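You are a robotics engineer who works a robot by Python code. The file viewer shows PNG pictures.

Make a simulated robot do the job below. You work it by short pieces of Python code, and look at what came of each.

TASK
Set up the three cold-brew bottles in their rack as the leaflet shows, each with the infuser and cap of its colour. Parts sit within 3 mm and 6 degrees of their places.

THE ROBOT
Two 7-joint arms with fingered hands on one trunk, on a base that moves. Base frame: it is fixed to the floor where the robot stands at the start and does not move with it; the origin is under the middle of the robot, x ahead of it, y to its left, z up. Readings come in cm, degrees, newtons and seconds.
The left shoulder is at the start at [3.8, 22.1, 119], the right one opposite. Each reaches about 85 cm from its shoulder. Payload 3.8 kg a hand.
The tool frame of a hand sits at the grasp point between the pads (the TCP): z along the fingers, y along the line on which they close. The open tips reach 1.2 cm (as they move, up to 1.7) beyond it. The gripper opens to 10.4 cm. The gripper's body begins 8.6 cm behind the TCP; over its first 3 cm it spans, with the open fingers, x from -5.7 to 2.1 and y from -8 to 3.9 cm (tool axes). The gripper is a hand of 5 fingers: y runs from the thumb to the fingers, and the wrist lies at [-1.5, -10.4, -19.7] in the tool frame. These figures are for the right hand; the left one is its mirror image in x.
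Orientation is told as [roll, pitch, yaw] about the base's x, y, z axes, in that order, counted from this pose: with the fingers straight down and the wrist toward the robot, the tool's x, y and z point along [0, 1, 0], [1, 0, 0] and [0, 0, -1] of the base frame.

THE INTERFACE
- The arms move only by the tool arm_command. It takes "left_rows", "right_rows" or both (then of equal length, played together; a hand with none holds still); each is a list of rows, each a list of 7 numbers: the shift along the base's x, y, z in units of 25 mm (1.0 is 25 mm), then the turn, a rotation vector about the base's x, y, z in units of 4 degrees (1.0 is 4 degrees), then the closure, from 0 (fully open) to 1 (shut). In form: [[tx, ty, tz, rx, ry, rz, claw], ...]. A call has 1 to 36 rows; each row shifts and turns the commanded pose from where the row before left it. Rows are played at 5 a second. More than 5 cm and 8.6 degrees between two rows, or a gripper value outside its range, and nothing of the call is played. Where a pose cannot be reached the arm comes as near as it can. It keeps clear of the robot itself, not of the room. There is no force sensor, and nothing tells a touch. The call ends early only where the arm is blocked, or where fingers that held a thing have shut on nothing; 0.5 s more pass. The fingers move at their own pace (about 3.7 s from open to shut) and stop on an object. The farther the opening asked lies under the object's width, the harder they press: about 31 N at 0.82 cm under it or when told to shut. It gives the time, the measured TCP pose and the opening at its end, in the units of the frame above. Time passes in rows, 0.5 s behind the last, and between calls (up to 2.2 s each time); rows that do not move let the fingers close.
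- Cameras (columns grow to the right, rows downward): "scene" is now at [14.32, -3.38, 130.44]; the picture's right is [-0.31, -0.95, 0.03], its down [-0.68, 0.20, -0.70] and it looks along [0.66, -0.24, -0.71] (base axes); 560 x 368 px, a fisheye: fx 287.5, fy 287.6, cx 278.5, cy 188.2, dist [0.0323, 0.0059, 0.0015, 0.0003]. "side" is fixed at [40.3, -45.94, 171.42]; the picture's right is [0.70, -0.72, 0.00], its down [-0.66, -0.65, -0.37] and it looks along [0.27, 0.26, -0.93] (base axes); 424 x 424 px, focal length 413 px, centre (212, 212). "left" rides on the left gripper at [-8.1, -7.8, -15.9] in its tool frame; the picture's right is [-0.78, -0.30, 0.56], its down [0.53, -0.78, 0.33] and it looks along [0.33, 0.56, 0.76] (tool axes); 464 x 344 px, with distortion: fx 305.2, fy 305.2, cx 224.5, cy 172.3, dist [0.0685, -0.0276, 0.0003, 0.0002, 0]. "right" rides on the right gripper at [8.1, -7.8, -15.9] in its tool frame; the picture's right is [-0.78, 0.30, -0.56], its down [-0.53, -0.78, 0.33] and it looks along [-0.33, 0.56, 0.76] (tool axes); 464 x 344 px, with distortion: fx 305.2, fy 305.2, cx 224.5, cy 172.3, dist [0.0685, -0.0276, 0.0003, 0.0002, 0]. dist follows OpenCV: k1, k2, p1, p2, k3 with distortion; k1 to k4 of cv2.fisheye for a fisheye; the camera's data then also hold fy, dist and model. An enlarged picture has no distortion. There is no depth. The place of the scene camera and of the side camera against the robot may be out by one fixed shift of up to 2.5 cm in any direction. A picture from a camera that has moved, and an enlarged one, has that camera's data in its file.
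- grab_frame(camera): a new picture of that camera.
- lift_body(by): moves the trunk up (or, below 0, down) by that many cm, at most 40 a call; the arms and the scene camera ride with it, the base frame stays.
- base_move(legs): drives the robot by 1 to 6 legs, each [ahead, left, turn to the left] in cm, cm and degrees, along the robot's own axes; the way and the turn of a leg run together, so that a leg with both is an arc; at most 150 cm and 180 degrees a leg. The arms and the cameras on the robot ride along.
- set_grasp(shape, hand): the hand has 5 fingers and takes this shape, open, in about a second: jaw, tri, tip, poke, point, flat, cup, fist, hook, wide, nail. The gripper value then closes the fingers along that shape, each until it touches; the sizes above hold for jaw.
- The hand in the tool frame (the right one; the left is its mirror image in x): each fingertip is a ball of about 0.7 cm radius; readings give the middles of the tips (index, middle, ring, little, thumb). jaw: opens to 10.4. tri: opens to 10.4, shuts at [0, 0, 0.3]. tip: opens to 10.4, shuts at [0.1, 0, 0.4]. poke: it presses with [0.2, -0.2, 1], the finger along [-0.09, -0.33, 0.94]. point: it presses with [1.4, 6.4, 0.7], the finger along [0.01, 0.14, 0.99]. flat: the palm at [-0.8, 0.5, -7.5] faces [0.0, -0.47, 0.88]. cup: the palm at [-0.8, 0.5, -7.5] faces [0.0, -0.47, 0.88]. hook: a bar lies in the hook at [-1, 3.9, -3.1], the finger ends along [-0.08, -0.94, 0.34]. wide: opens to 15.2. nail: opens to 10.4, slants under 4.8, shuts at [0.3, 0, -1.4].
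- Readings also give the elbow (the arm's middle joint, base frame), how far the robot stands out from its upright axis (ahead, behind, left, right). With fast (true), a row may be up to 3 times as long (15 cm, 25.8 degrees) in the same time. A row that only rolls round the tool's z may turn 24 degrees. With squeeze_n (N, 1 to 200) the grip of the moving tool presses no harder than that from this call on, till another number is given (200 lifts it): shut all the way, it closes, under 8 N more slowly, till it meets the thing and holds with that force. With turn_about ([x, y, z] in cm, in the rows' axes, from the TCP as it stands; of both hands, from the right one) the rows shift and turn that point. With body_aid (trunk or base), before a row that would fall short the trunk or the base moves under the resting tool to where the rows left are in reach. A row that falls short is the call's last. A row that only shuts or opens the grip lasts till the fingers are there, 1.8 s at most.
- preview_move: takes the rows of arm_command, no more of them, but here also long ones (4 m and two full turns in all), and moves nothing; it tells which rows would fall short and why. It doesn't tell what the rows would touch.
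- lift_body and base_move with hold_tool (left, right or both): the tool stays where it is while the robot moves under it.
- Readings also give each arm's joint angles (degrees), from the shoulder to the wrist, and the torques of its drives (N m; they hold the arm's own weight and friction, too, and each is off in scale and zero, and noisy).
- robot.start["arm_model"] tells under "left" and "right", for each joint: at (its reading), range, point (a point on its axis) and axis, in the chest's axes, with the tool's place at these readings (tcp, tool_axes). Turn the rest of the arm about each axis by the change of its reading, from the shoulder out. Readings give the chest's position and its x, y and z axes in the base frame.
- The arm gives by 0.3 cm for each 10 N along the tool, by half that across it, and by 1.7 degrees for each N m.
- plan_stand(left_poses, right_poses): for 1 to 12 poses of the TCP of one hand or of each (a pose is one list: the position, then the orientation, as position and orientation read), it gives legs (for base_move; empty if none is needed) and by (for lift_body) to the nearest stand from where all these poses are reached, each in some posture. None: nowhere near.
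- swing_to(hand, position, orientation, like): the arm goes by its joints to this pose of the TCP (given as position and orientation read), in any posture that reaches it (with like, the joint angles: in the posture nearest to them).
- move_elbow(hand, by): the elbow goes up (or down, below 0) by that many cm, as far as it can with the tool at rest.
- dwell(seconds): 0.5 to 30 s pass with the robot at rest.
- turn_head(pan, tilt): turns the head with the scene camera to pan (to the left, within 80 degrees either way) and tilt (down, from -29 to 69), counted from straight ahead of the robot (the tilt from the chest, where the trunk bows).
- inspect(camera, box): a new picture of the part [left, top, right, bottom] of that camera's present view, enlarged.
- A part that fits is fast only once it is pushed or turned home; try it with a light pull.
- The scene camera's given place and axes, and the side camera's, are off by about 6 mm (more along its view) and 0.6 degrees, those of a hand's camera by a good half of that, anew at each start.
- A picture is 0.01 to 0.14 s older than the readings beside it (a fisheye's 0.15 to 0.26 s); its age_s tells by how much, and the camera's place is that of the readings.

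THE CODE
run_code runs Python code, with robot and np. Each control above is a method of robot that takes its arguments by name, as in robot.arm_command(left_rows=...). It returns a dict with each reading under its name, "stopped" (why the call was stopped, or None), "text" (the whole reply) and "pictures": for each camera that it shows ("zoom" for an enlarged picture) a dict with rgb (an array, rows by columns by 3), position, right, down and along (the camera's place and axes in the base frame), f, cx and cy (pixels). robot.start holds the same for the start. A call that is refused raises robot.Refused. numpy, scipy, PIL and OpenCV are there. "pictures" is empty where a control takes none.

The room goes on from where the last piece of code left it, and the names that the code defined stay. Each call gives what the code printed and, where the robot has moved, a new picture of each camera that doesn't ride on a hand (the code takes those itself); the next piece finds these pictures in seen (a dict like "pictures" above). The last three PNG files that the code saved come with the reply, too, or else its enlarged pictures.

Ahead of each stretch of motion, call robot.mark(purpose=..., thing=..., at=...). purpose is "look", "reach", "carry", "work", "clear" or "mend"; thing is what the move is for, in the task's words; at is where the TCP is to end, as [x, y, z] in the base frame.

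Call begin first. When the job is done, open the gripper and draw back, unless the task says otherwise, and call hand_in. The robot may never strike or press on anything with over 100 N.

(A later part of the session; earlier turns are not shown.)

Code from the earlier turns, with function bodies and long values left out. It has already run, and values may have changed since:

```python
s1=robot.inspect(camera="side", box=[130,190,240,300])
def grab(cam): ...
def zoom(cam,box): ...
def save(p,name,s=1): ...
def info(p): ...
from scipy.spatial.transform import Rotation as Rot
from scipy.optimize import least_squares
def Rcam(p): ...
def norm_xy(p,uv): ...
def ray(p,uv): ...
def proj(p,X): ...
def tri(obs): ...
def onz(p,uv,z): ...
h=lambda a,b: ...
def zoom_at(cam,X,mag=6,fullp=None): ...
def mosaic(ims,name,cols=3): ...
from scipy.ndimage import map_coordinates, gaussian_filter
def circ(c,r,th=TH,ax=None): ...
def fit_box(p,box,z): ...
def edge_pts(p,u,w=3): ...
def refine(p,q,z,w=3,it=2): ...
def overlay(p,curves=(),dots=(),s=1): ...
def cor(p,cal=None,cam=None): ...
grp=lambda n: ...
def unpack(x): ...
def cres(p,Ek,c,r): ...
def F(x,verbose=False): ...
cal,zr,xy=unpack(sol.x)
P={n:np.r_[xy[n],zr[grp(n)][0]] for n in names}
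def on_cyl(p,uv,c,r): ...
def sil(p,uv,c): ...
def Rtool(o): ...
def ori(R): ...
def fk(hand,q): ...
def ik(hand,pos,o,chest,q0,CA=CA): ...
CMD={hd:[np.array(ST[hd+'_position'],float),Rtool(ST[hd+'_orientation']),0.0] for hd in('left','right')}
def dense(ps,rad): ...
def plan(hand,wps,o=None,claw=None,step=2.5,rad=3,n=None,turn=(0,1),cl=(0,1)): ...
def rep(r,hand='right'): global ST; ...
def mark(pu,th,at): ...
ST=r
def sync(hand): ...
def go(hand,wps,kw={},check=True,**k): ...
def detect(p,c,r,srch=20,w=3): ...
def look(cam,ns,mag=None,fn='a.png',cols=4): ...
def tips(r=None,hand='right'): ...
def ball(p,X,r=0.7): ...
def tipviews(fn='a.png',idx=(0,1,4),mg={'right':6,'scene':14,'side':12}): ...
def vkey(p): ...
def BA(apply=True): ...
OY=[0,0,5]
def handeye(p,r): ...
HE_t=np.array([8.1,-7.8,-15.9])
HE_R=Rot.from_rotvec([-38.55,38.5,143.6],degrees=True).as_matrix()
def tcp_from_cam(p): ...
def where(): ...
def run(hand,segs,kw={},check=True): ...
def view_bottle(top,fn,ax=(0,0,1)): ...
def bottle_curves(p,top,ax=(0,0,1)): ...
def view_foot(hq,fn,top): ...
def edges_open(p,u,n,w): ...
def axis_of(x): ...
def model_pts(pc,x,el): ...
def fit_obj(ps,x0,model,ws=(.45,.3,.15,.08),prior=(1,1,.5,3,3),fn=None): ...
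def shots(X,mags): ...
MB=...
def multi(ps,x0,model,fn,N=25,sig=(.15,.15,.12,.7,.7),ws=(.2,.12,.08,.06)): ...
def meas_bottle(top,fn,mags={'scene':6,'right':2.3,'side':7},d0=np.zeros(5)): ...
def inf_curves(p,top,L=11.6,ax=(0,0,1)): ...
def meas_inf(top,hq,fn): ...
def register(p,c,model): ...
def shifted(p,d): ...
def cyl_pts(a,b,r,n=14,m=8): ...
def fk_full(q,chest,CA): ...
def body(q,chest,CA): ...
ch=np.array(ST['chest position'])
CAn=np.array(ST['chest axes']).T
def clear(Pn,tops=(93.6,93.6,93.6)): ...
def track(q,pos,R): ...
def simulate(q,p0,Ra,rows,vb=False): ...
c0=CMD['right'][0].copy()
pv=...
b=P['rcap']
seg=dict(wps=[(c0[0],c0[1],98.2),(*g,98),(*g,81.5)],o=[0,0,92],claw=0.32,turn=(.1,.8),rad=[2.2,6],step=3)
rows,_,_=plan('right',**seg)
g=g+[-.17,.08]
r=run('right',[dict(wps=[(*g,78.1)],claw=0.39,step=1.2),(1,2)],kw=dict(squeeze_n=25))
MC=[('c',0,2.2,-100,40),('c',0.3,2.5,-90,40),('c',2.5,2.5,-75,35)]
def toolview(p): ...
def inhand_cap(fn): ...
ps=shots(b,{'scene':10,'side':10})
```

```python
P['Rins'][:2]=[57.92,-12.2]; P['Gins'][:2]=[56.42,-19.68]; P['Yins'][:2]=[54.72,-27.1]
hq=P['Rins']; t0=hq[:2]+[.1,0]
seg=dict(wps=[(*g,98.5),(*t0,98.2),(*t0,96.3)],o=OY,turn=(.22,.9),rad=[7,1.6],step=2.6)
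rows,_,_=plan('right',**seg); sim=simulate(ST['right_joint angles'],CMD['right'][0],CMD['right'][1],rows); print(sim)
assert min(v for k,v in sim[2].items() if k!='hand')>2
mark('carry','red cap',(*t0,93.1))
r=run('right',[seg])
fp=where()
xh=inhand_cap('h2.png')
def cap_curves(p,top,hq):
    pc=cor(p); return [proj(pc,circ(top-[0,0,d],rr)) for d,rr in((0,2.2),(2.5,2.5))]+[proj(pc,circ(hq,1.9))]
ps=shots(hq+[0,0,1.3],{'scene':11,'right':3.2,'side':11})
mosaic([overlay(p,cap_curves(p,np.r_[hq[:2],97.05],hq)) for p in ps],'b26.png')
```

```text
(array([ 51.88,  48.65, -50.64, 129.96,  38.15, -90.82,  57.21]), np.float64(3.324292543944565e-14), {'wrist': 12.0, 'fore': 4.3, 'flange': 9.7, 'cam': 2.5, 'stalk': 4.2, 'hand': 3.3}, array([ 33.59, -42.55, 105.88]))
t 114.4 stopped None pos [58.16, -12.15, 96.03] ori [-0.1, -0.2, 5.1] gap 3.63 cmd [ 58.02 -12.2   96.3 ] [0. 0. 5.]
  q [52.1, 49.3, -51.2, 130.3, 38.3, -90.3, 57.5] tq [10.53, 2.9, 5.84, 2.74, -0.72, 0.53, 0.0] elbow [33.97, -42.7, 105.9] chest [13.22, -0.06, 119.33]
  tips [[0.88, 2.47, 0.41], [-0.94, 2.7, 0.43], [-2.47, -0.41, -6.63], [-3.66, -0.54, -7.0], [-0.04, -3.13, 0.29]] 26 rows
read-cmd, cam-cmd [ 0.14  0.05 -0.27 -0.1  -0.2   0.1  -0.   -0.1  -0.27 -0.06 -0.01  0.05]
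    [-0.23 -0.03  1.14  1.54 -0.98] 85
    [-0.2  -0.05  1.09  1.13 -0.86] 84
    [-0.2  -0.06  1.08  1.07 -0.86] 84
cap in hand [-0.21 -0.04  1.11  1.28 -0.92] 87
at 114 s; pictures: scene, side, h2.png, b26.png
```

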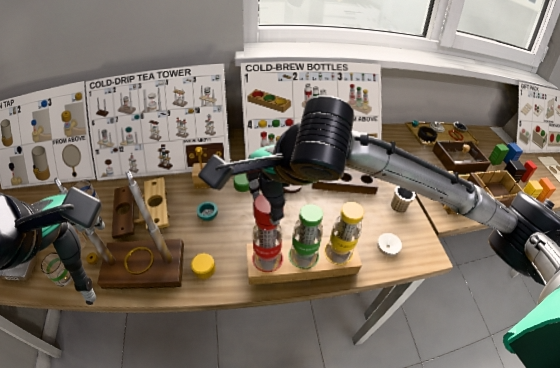

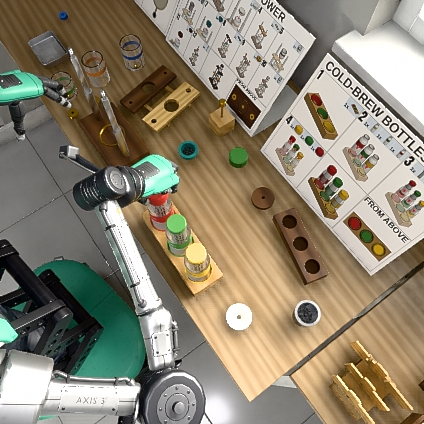

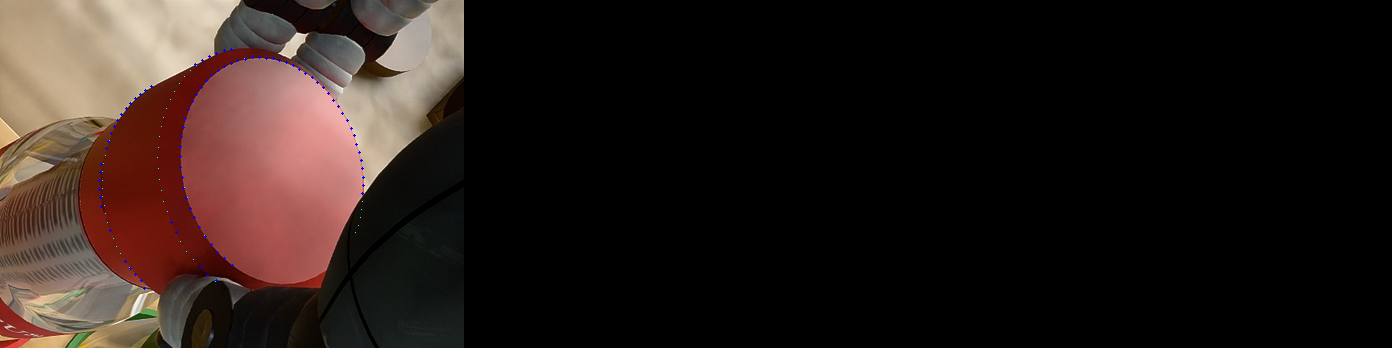

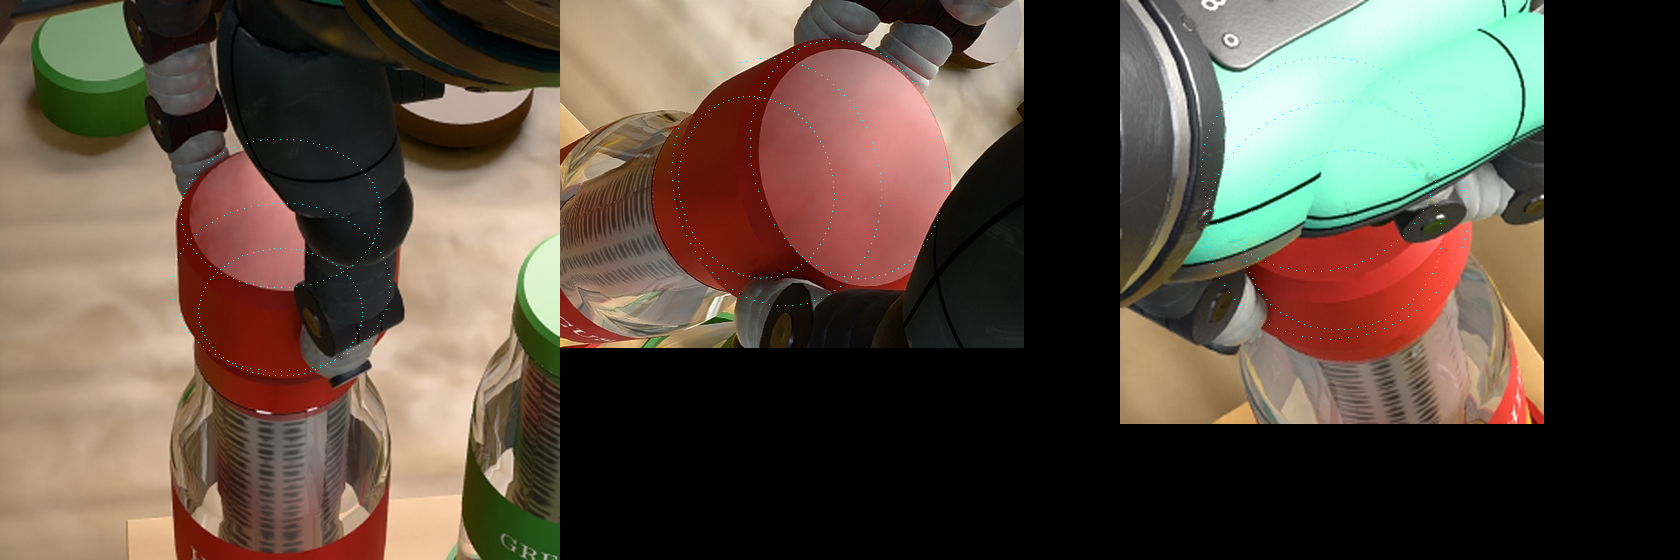

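```python
MC=[('c',0,2.2,-150,30),('c',0.3,2.5,-90,40),('c',2.5,2.5,-75,70),('l',.4,2.4,2.5,1),('l',.4,2.4,2.5,-1)]
def meas_cap(top,hq,fn):
    ps=shots(hq+[0,0,1.3],{'scene':11,'right':3.2,'side':11})
    x,n=multi([ps[0],ps[2]],np.r_[top,0,0],MC,fn,sig=(.08,.08,.1,.4,.4),ws=(.12,.08,.05,.04)); print('scene+side: top-hq',x[:3]-hq,'tilt',x[3:],'lip',x[:3]-2.5*axis_of(x)-hq,n)
    for p in ps:
        y,m=fit_obj([p],np.r_[x[:3],0,0],MC,ws=(.2,.12,.08,.04),prior=(.3,.3,.001,.01,.01))
        e,k=fit_obj([p],np.r_[hq,0,0],[('c',1.1,2.06,-70,70)],ws=(.15,.08,.04),prior=(.3,.3,.001,.01,.01))
        print('  ',p['cam'],'cap',y[:2]-hq[:2],m,'head',e[:2]-hq[:2],k)
    return x
x=meas_cap(np.r_[hq[:2],97.0],hq,'m9.png')
```

```text
[ 57.86 -12.35  96.9    2.45  -0.59] 119
    [ 57.86 -12.35  96.91   2.42  -0.67] 116
    [ 57.89 -12.37  96.92   0.38  -0.26] 115
scene+side: top-hq [-0.06 -0.15  3.3 ] tilt [ 2.51 -0.63] lip [-0.17 -0.12  0.8 ] 135
   scene cap [-0.11 -0.14] 69 head [-0.09  0.03] 23
   right cap [ 0.02 -0.25] 67 head [-0.02 -0.06] 32
   side cap [-0.02 -0.16] 50 head [-0.03 -0.04] 21
at 114 s; pictures: m9.png
```

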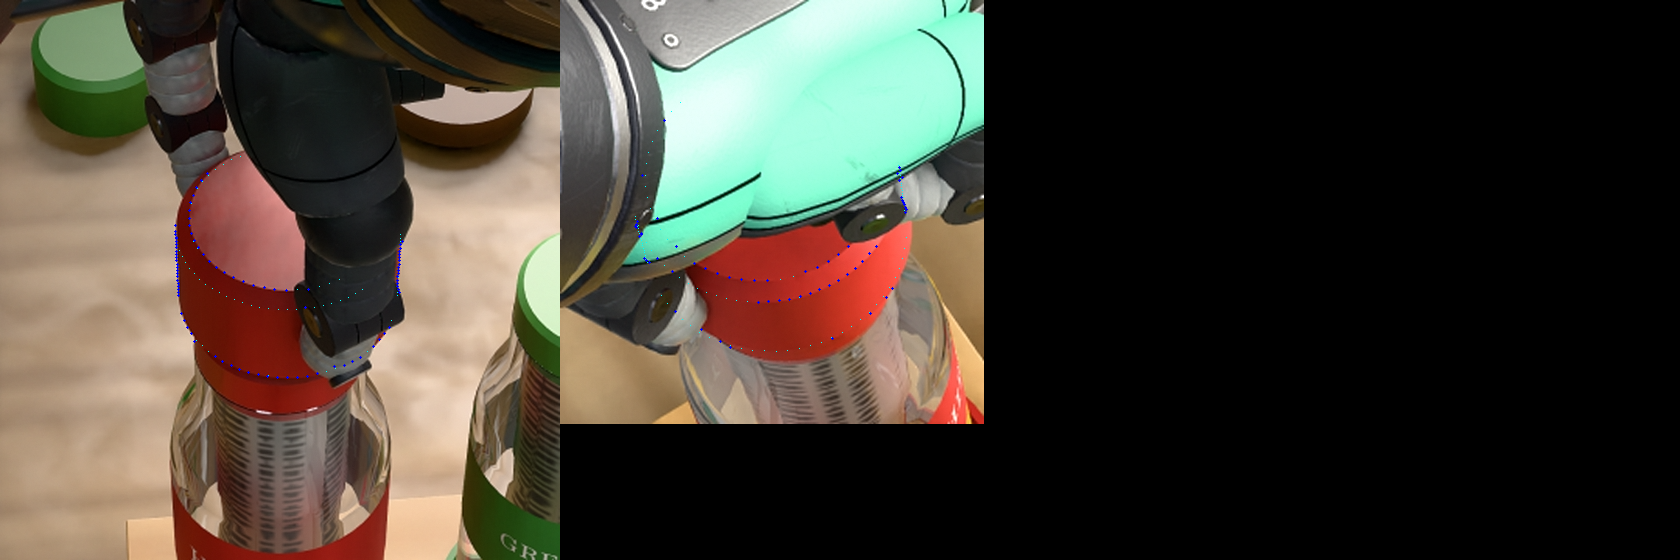

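```python
tq=t0+[.04,.15]
r=run('right',[dict(wps=[(*tq,95.95),(*tq,93.4)],step=0.6,rad=.2)])
fp=where()
def meas_cap2(top,hq,fn):
    ps=shots(hq+[0,0,-.5],{'scene':11,'right':3.2,'side':11})
    x,n=multi([ps[0],ps[2]],np.r_[top,0,0],MC,None,sig=(.08,.08,.15,.4,.4),ws=(.12,.08,.05,.04)); print('scene+side: top-hq',x[:3]-hq,'tilt',x[3:],n)
    mosaic([overlay(p,[model_pts(cor(p),x,el)[0] for el in MC]) for p in ps],fn); return x
x=meas_cap2(np.r_[hq[:2],94.0],hq,'m10.png')
xh=inhand_cap('h3.png')
```

```text
t 116.0 stopped None pos [58.17, -11.97, 93.34] ori [-0.1, -0.3, 5.1] gap 3.62 cmd [ 58.06 -12.05  93.4 ] [0. 0. 5.]
  q [49.2, 49.2, -53.4, 129.2, 34.2, -87.1, 58.2] tq [9.71, 2.95, 5.18, 3.07, -0.44, 0.34, 0.05] elbow [32.76, -42.77, 105.31] chest [13.21, -0.07, 119.33]
  tips [[0.8, 2.55, 0.41], [-0.82, 2.66, 0.38], [-2.47, -0.41, -6.63], [-3.66, -0.54, -7.0], [-0.03, -3.13, 0.27]] 7 rows
read-cmd, cam-cmd [ 0.11  0.08 -0.06 -0.1  -0.3   0.1  -0.16 -0.   -0.22  0.04 -0.04  0.01]
    [ 57.9  -12.1   94.14   1.18   0.62] 130
    [ 57.87 -12.09  94.16   2.16   0.26] 125
    [ 57.9  -12.1   94.14   1.28   0.65] 125
scene+side: top-hq [-0.01  0.1   0.52] tilt [1.47 0.61] 138
    [-0.25 -0.03  1.1   1.18  0.09] 111
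    [-0.25 -0.03  1.1   1.18  0.08] 111
    [-0.25 -0.03  1.1   1.19  0.07] 111
cap in hand [-0.25 -0.03  1.09  1.15  0.07] 116
at 116 s; pictures: scene, side, m10.png, h3.png
```

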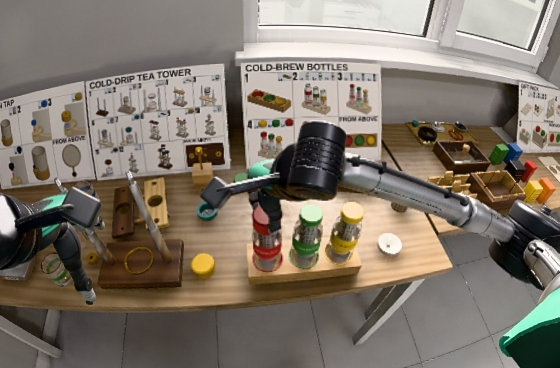

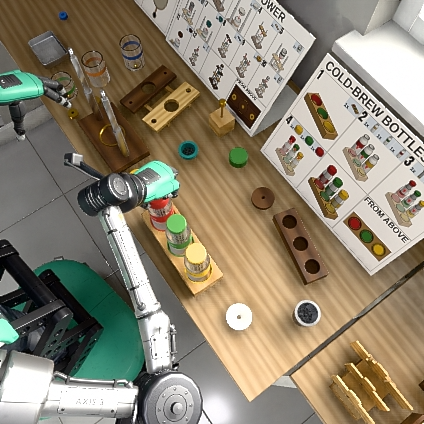

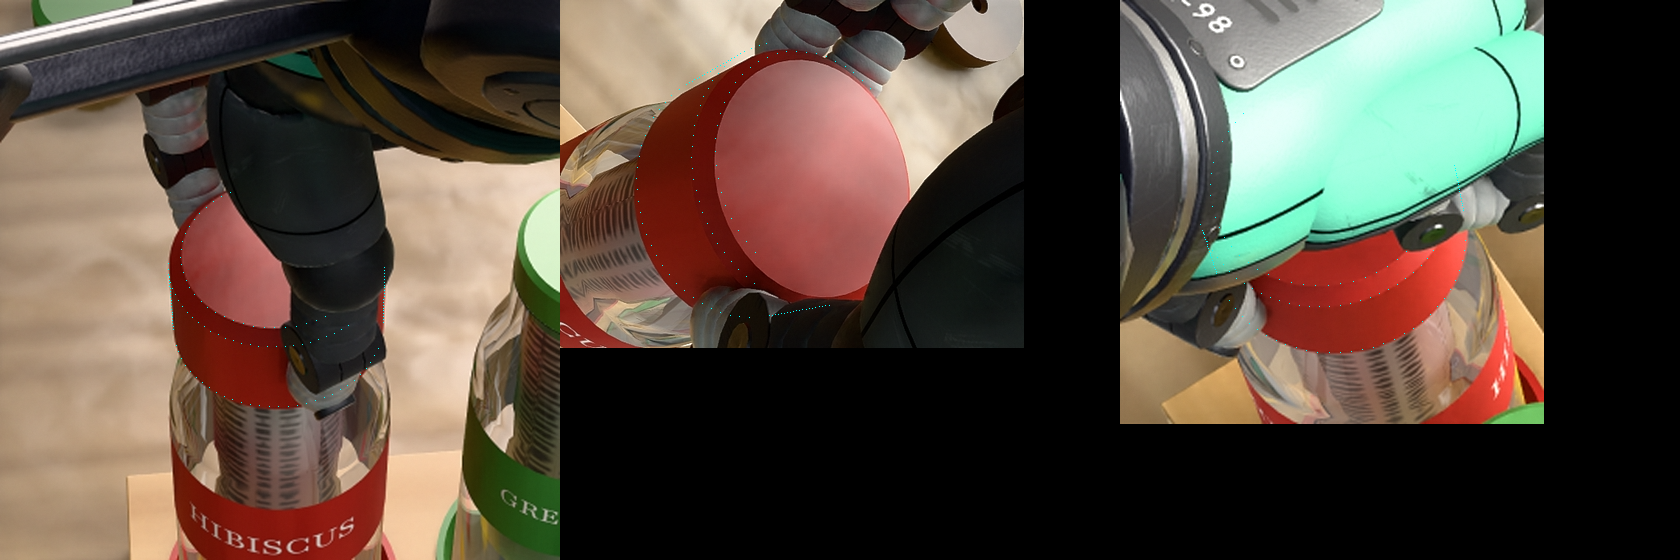

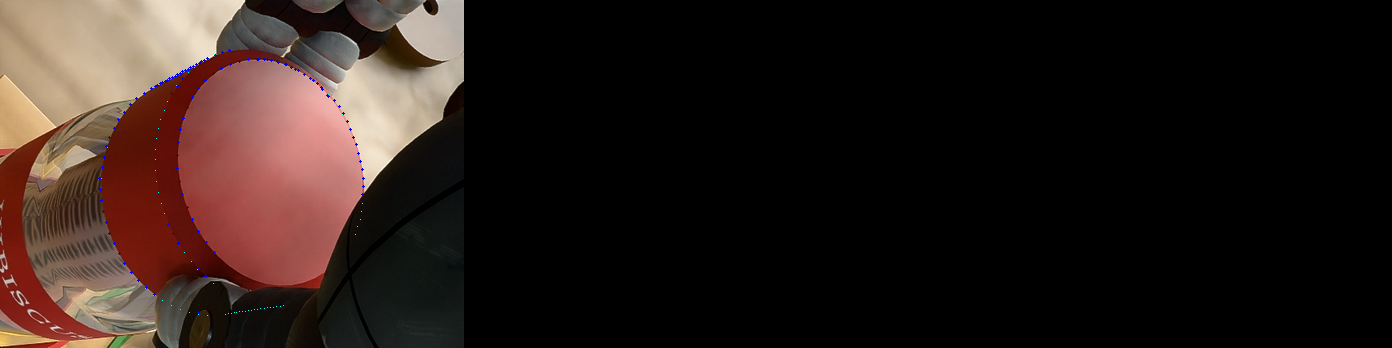

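```python
tq=tq+[0,-.08]
mark('work','red cap',(*tq,92.7))
r=run('right',[dict(wps=[(*tq,92.7)],n=3)])
fp=where()
x=meas_cap2(np.r_[hq[:2],94.0],hq,'m11.png')
xh=inhand_cap('h4.png')
```

```text
t 116.7 stopped None pos [58.11, -11.97, 93.14] ori [0.1, -0.4, 5.1] gap 3.6 cmd [ 58.06 -12.13  92.7 ] [0. 0. 5.]
  q [48.8, 49.5, -53.4, 129.1, 33.9, -86.4, 58.1] tq [6.41, 2.91, 2.4, 1.3, -0.04, -0.22, -0.1] elbow [32.5, -42.6, 105.29] chest [13.14, 0.02, 119.41]
  tips [[0.8, 2.55, 0.41], [-0.82, 2.66, 0.38], [-2.47, -0.41, -6.63], [-3.66, -0.54, -7.0], [-0.03, -3.13, 0.27]] 3 rows
read-cmd, cam-cmd [ 0.05  0.16  0.44  0.1  -0.4   0.1   0.    0.09  0.37  0.07 -0.41  0.1 ]
    [ 57.98 -12.16  93.88   2.    -0.54] 129
    [ 57.88 -12.14  94.01   1.49  -0.74] 125
    [ 57.89 -12.14  94.     1.38  -0.72] 125
scene+side: top-hq [0.05 0.04 0.29] tilt [ 2.07 -0.38] 134
    [-0.28 -0.03  1.15  0.94 -0.19] 111
    [-0.28 -0.03  1.15  0.94 -0.21] 109
    [-0.28 -0.03  1.15  0.94 -0.2 ] 109
cap in hand [-0.28 -0.03  1.15  0.91 -0.19] 114
at 117 s; pictures: scene, side, m11.png, h4.png
```

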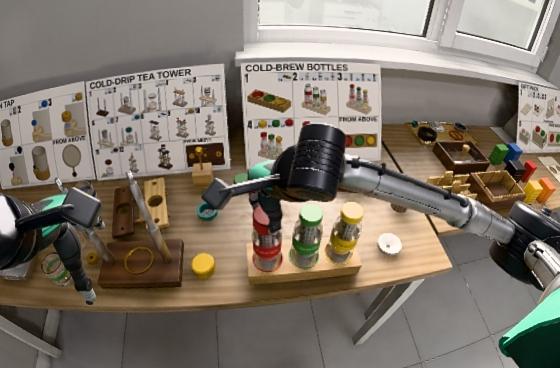

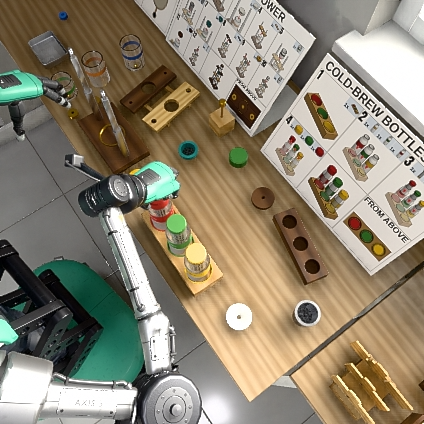

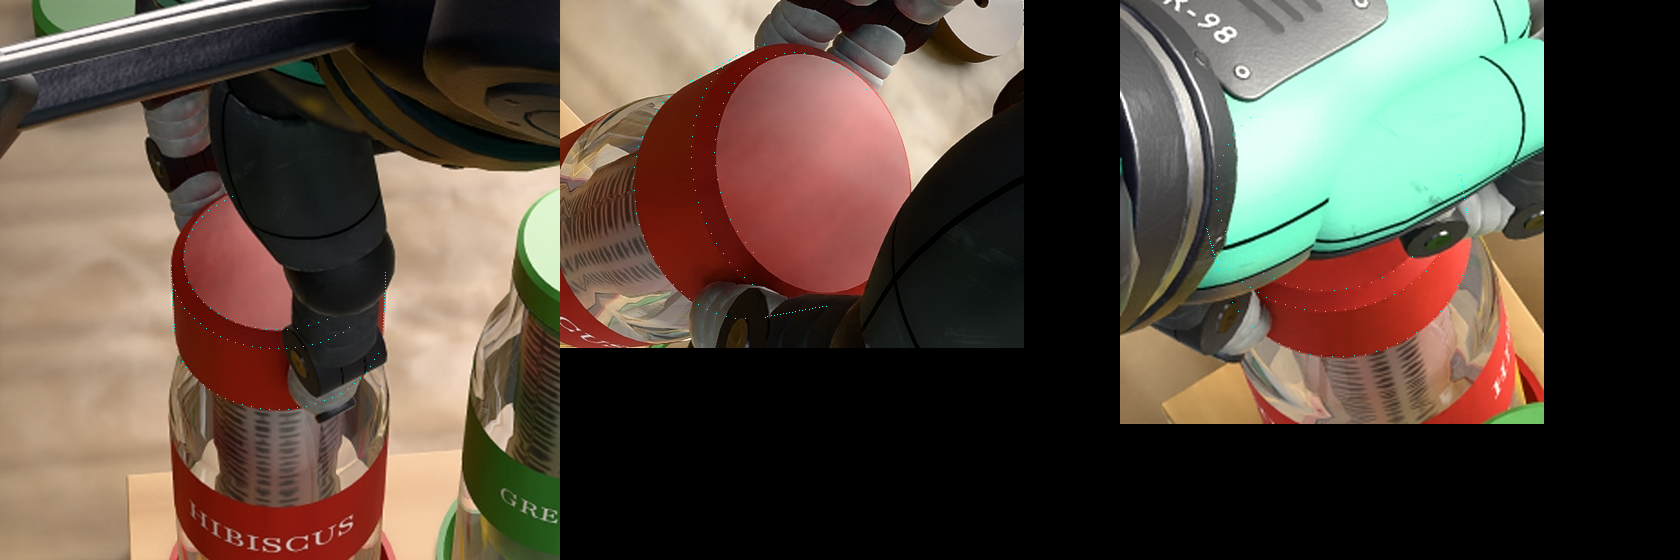

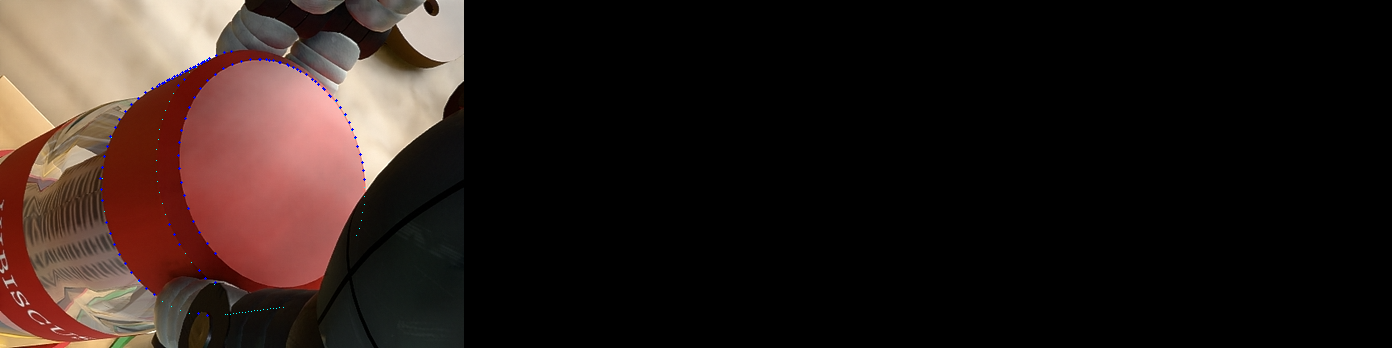

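```python
lf=zoom('side',[300,160,354,222]); lf['cam']='side'
save(lf,'lf.png',3)
ls=zoom('side',[130,190,235,300]); ls['cam']='side'; save(ls,'ls.png',2)
p=cor(s1['pictures']['zoom'],cam='side')
for z in (79.8,79.9): print([onz(p,uv,z) for uv in[(42,94),(149,28),(360,328),(247,406)]])
```

```text
[array([54.81, -7.43, 79.8 ]), array([62.63, -8.98, 79.8 ]), array([ 57.87, -32.08,  79.8 ]), array([ 49.94, -30.52,  79.8 ])]
[array([54.8 , -7.47, 79.9 ]), array([62.6 , -9.02, 79.9 ]), array([ 57.85, -32.1 ,  79.9 ]), array([ 49.93, -30.54,  79.9 ])]
at 117 s; pictures: lf.png, ls.png
```

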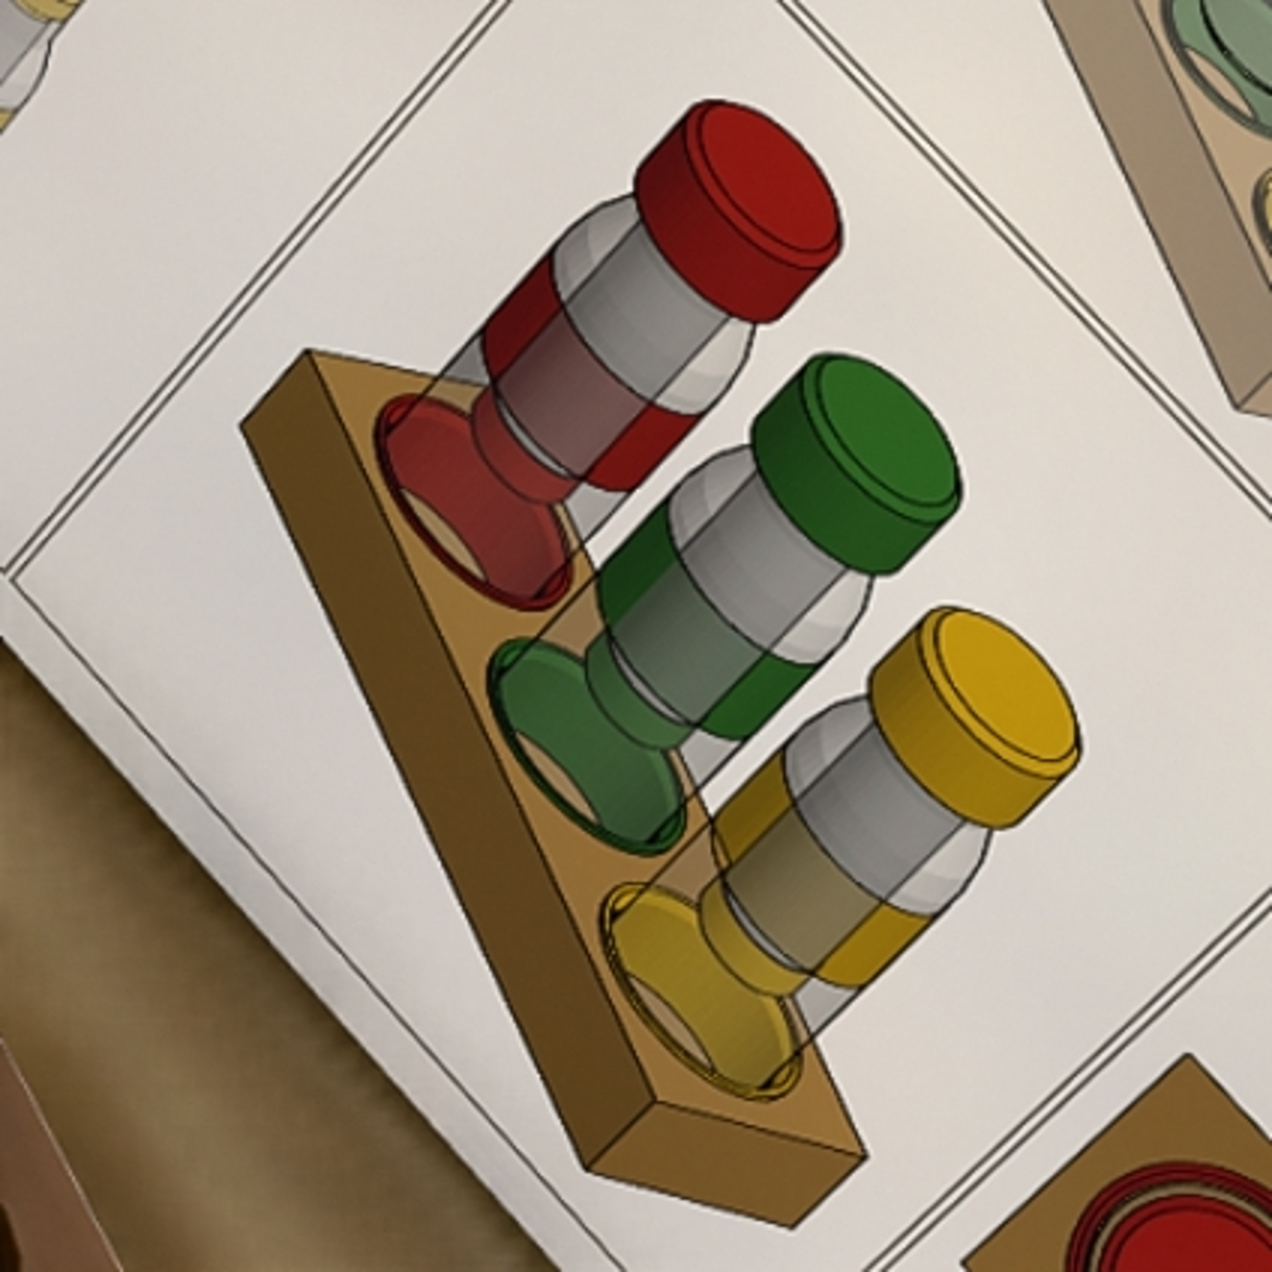

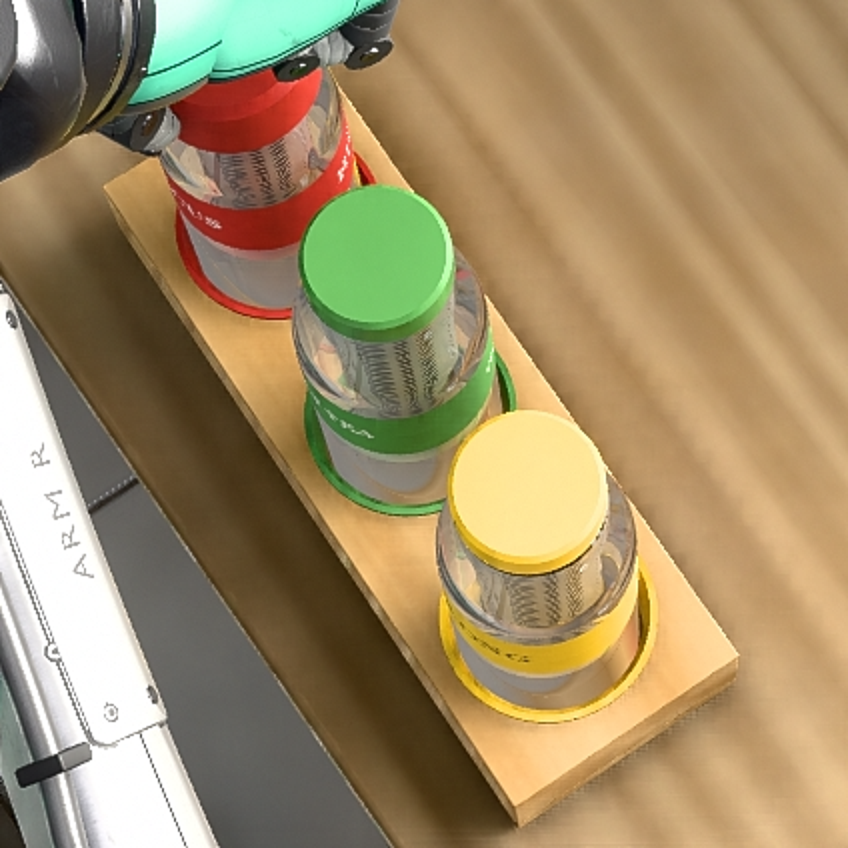

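```python
def lproj(x,X):
    X=np.atleast_2d(X); az,el=x[0],x[1]
    rt=np.array([np.cos(az),np.sin(az),0]); fw=np.array([-np.sin(az),np.cos(az),0]); up=fw*np.sin(el)+np.array([0,0,np.cos(el)])
    Y=np.c_[X@rt,-(X@up),np.zeros(len(X))]@Rot.from_rotvec(x[2:5]).as_matrix().T+x[5:8]
    return (Y[:,:2]/Y[:,2:]*lf['f']+[lf['cx'],lf['cy']])
pp=[((-11.8,-4.03,-.1),(308,350)),((-11.8,-4.03,-3.8),(241,426)),((11.8,-4.03,-.1),(655,1100)),((11.8,-4.03,-3.8),(586,1168)),((11.8,4.03,-.1),(867,1157)),((11.8,4.03,-3.8),(793,1227)),((-7.6,0,0),(473,502)),((0,0,0),(587,747)),((7.6,0,0),(701,991))]
X3=np.array([a for a,b_ in pp]);U=np.array([b_ for a,b_ in pp])/3;UC=np.array([(768,177),(888,431),(1008,685)])/3
f0=lambda x:np.r_[(lproj(x,X3)-U).ravel(),(lproj(x,np.c_[[-7.6,0,7.6],[0]*3,[x[8]]*3])-UC).ravel()]
ss=[least_squares(f0,[.5,.5,a,b_,.8,60,-10,250,14]) for a in(-.3,.3) for b_ in(-.3,.3)]; s=min(ss,key=lambda s:s.cost); x=s.x; print(x,np.abs(s.fun).max())
gray=gaussian_filter(np.log(np.asarray(lf['rgb']).astype(float).mean(2)+10),0.7); from scipy.ndimage import laplace; rid=laplace(gray)
def sc(z,r,th=np.radians(np.linspace(-130,10,60))):
    u=np.concatenate([lproj(x,circ([a,0,z],r,th)) for a in(-7.6,0,7.6)]); return map_coordinates(rid,[u[:,1]-.5,u[:,0]-.5],order=1).mean()
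for nm,z0,r_ in(('ring',0,3.25),('label low',4.5,2.75),('label top',7.82,2.75),('cap lip',11.5,2.5),('cap top',14,2.2)):
    zs=np.arange(z0-.45,z0+.45,.02); print(nm,z0,round(zs[np.argmax([sc(z,r_) for z in zs])],2))
```

```text
[  0.61   0.58   0.67   0.64   0.71  57.38  -7.94 210.47  15.  ] 0.4663080354070246
ring 0 -0.07
label low 4.5 4.87
label top 7.82 7.61
cap lip 11.5 11.11
cap top 14 14.43
at 117 s; pictures: none, as the robot has not moved
```

```python
from scipy.signal import find_peaks
for r_,lo,hi in((3.25,-1,1),(2.75,3,10),(2.5,11,16),(2.2,13.5,16)):
    zs=np.arange(lo,hi,.02); v=np.array([sc(z,r_,np.radians(np.linspace(-55-75,-55+75,60))) for z in zs]); k,_=find_peaks(v,height=v.max()*.4); print(r_,zs[k],v[k])
save(overlay(lf,[lproj(x,circ([a,0,z],r_)) for a in(-7.6,0,7.6) for z,r_ in((0,3.25),(4.85,2.75),(8.35,2.75),(15,2.2))],s=3),'lf2.png')
```

```text
3.25 [-0.08  0.08] [0.32 0.25]
2.75 [4.88 8.4 ] [0.41 0.42]
2.5 [12.28 14.66 15.22] [0.48 0.42 0.23]
2.2 [14.42 15.  ] [0.22 0.4 ]
at 117 s; pictures: lf2.png
```

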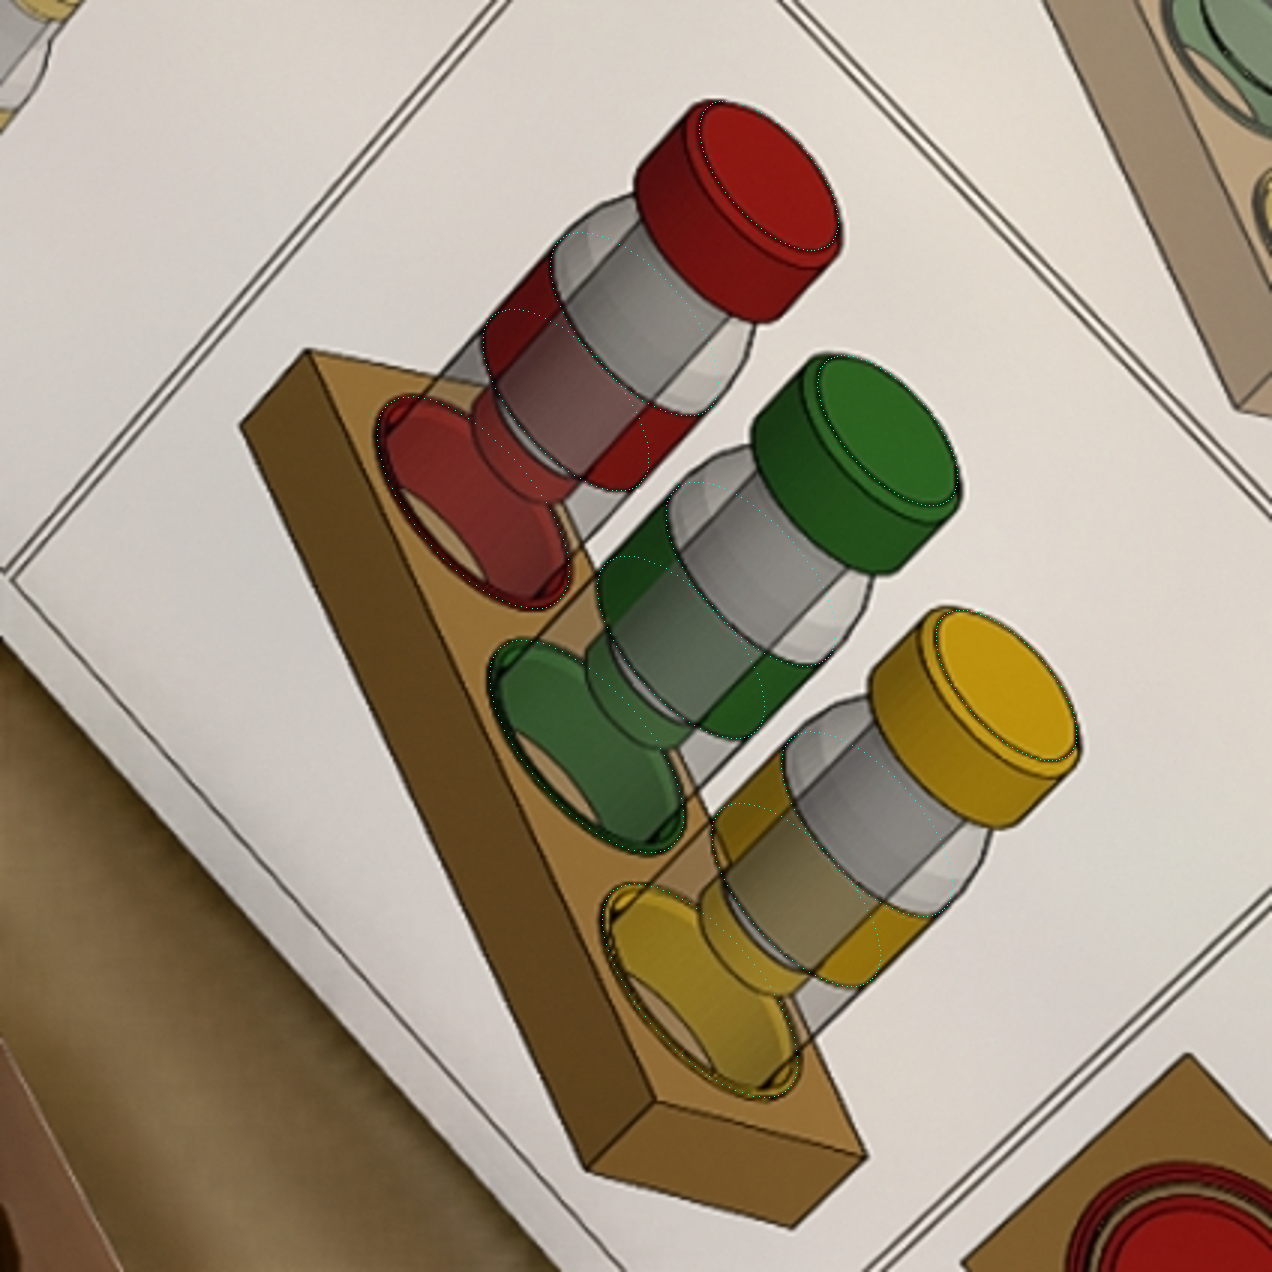

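```python
def side_pair(hq):
    return shots(hq+[0,0,-4],{'scene':8,'side':9})
pa=side_pair(hq)
mark('work','red cap',(*tq,93.85))
r=run('right',[dict(wps=[(*tq,93.85)],n=4)])
fp=where()
pb=side_pair(hq)
mosaic([pa[0],pb[0],pa[1],pb[1]],'pull.png',2)
ML=MB[1:5]
for ps in(pa,pb):
    print('bottle',multi(ps,np.r_[P['Rbtp'],0,0],ML,None,sig=(.05,.05,.25,.1,.1),N=12)[0],'cap',multi(ps,np.r_[hq[:2],94.2,0,0],MC,None,sig=(.05,.05,.25,.1,.1),N=12,ws=(.12,.08,.05))[0])
```

```text
t 118.0 stopped None pos [58.04, -12.14, 93.58] ori [0.0, 0.0, 5.0] gap 3.63 cmd [ 58.06 -12.13  93.85] [0. 0. 5.]
  q [49.3, 49.5, -52.8, 129.4, 34.9, -87.3, 57.9] tq [12.07, 1.84, 6.8, 3.45, -0.71, 0.43, 0.05] elbow [32.94, -42.71, 105.15] chest [13.12, -0.08, 119.32]
  tips [[0.8, 2.55, 0.41], [-0.82, 2.66, 0.38], [-2.47, -0.41, -6.63], [-3.66, -0.54, -7.0], [0.04, -3.22, 0.24]] 4 rows
read-cmd, cam-cmd [-0.02 -0.01 -0.27  0.    0.    0.   -0.07 -0.   -0.34  0.04 -0.01  0.05]
    [ 57.98 -12.17  92.43   0.87  -0.23] 166
    [ 57.98 -12.17  92.43   0.86  -0.25] 166
    [ 57.98 -12.17  92.43   0.87  -0.24] 165
    [ 57.9  -12.15  93.99   1.5   -0.56] 134
    [ 57.93 -12.14  93.92   0.49   0.44] 131
    [ 57.92 -12.13  93.92   0.23   0.61] 128
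bottle [ 57.98 -12.17  92.43   0.86  -0.23] cap [ 57.9  -12.15  93.99   1.48  -0.63]
    [ 57.91 -12.3   92.75   0.89  -0.03] 161
    [ 57.91 -12.3   92.75   0.96  -0.04] 159
    [ 57.91 -12.3   92.75   0.94  -0.03] 158
    [ 57.86 -12.29  94.32   0.61   0.5 ] 134
    [ 57.86 -12.29  94.32   0.64   0.48] 134
    [ 57.86 -12.29  94.33   0.62   0.47] 132
bottle [ 57.92 -12.3   92.75   0.97  -0.04] cap [ 57.86 -12.29  94.33   0.57   0.47]
at 118 s; pictures: scene, side, pull.png
```

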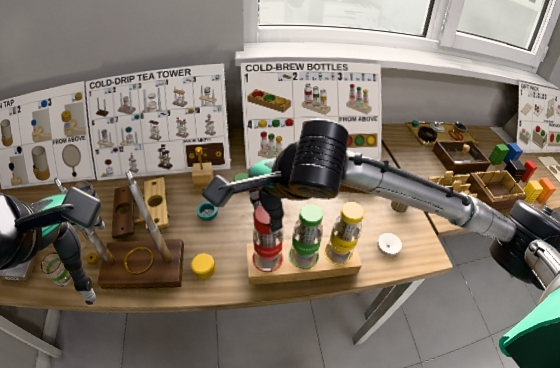

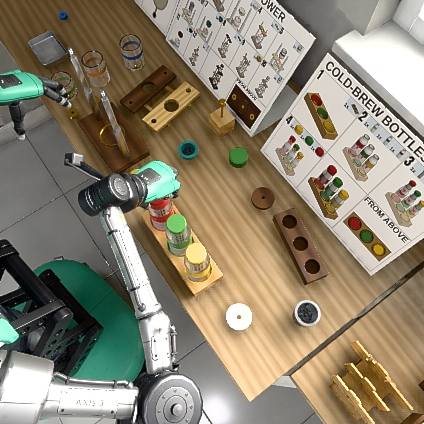

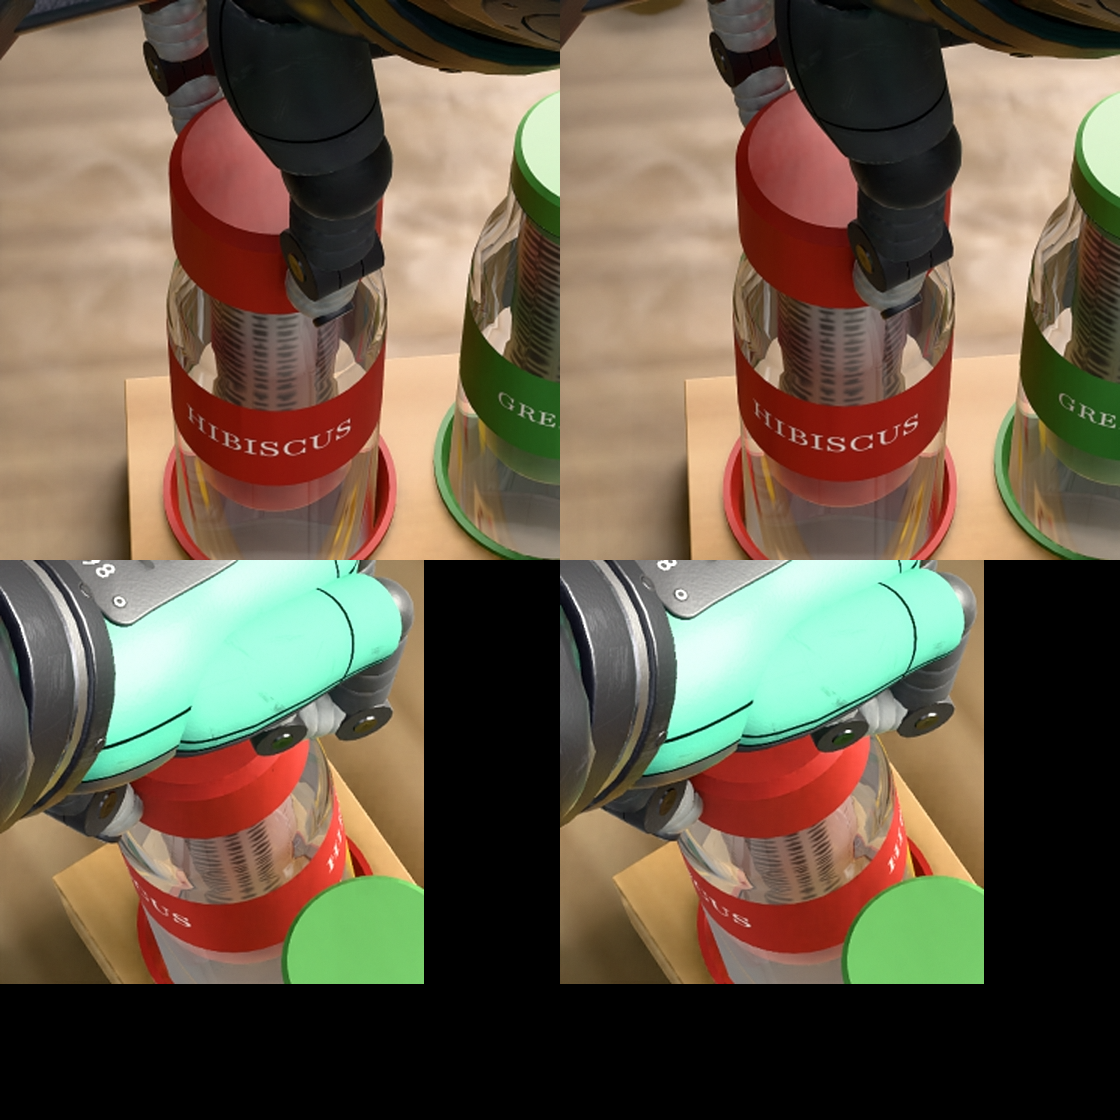

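```python
tq=tq+[.02,.05]
mark('carry','red cap',(*tq,93.3))
r=run('right',[dict(wps=[(*tq,93.3)],n=3)])
c0=CMD['right'][0].copy()
mark('clear','red cap',c0)
r=run('right',[(0.35,1)])
b=P['gcap']; g=b[:2]+[.15,0]
mark('reach','green cap',(*g,78.15))
seg=dict(wps=[(c0[0],c0[1],98.2),(73,g[1],97),(*g,88),(*g,81.5)],o=OY,rad=[2.2,6,5],step=3)
rows,_,_=plan('right',**seg); print(simulate(ST['right_joint angles'],c0,CMD['right'][1],rows))
r=run('right',[seg])
fp=where()
print({k:round(clear(v,(94,93.6,93.6)),1) for k,v in body(r['right_joint angles'],ch,CAn).items()})
zr['top']=np.array([94.0,2.2]); P['Rtop']=np.r_[P['Rins'][:2],94.0]
o5=look('right',['gcap'],fn='a27.png',cols=3)
o6=look('scene',['Rtop','Gins','Yins'],fn='b27.png',cols=2)
```

```text
t 118.9 stopped None pos [58.14, -12.2, 93.33] ori [0.0, -0.1, 5.0] gap 3.63 cmd [ 58.08 -12.08  93.3 ] [0. 0. 5.]
  q [48.9, 49.5, -53.1, 129.2, 34.2, -86.7, 57.9] tq [9.38, 2.45, 4.96, 2.72, -0.58, 0.48, 0.01] elbow [32.68, -42.7, 105.04] chest [13.08, -0.08, 119.33]
  tips [[0.8, 2.55, 0.41], [-0.82, 2.66, 0.38], [-2.47, -0.41, -6.63], [-3.66, -0.54, -7.0], [0.04, -3.22, 0.24]] 3 rows
t 120.6 stopped None pos [58.06, -12.21, 93.15] ori [0.0, 0.0, 5.0] gap 6.94 cmd [ 58.08 -12.08  93.3 ] [0. 0. 5.]
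  q [48.8, 49.5, -53.1, 129.1, 34.2, -86.7, 57.9] tq [10.74, 2.63, 5.86, 3.52, -0.62, 0.41, 0.04] elbow [32.65, -42.9, 105.06] chest [13.1, -0.07, 119.32]
  tips [[0.83, 4.0, 0.39], [-0.78, 4.13, 0.38], [-2.51, -0.59, -5.7], [-3.77, -0.83, -6.27], [0.05, -4.18, 0.34]] 1 rows
(array([ 65.71,  12.84, -56.75,  43.25,  37.7 , -50.18,  24.39]), np.float64(7.45277507620348e-11), {'wrist': 10.8, 'fore': 6.7, 'flange': 11.5, 'cam': 12.5, 'stalk': 14.2, 'hand': 2.8}, array([ 43.05, -26.19, 106.  ]))
t 124.9 stopped None pos [84.18, -12.78, 81.28] ori [0.0, 0.0, 5.0] gap 6.94 cmd [ 84.05 -12.94  81.5 ] [0. 0. 5.]
  q [65.5, 12.7, -56.3, 43.3, 37.2, -50.2, 24.2] tq [18.72, -0.54, 3.91, 4.92, -0.14, 0.79, 0.01] elbow [43.1, -26.29, 105.94] chest [13.11, -0.08, 119.29]
  tips [[0.83, 4.0, 0.39], [-0.78, 4.13, 0.38], [-2.5, -0.67, -5.51], [-3.67, -0.81, -6.24], [0.05, -4.18, 0.34]] 19 rows
read-cmd, cam-cmd [ 0.13  0.16 -0.22  0.    0.    0.   -0.02  0.11 -0.25 -0.13  0.07 -0.04]
{'wrist': np.float64(10.6), 'fore': np.float64(6.6), 'flange': np.float64(12.5), 'cam': np.float64(14.0), 'stalk': np.float64(14.7)}
right gcap seen [ 83.84 -12.92   2.21] diff [-0.06  0.02  0.  ] 90
scene Rtop seen [ 57.86 -12.37   2.21] diff [-0.06 -0.17  0.01] 74
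scene Gins seen [ 56.42 -19.72   1.9 ] diff [-0.   -0.04  0.  ] 88
scene Yins seen [ 54.73 -27.1    1.91] diff [0.01 0.   0.01] 84
at 125 s; pictures: scene, side, a27.png, b27.png
```

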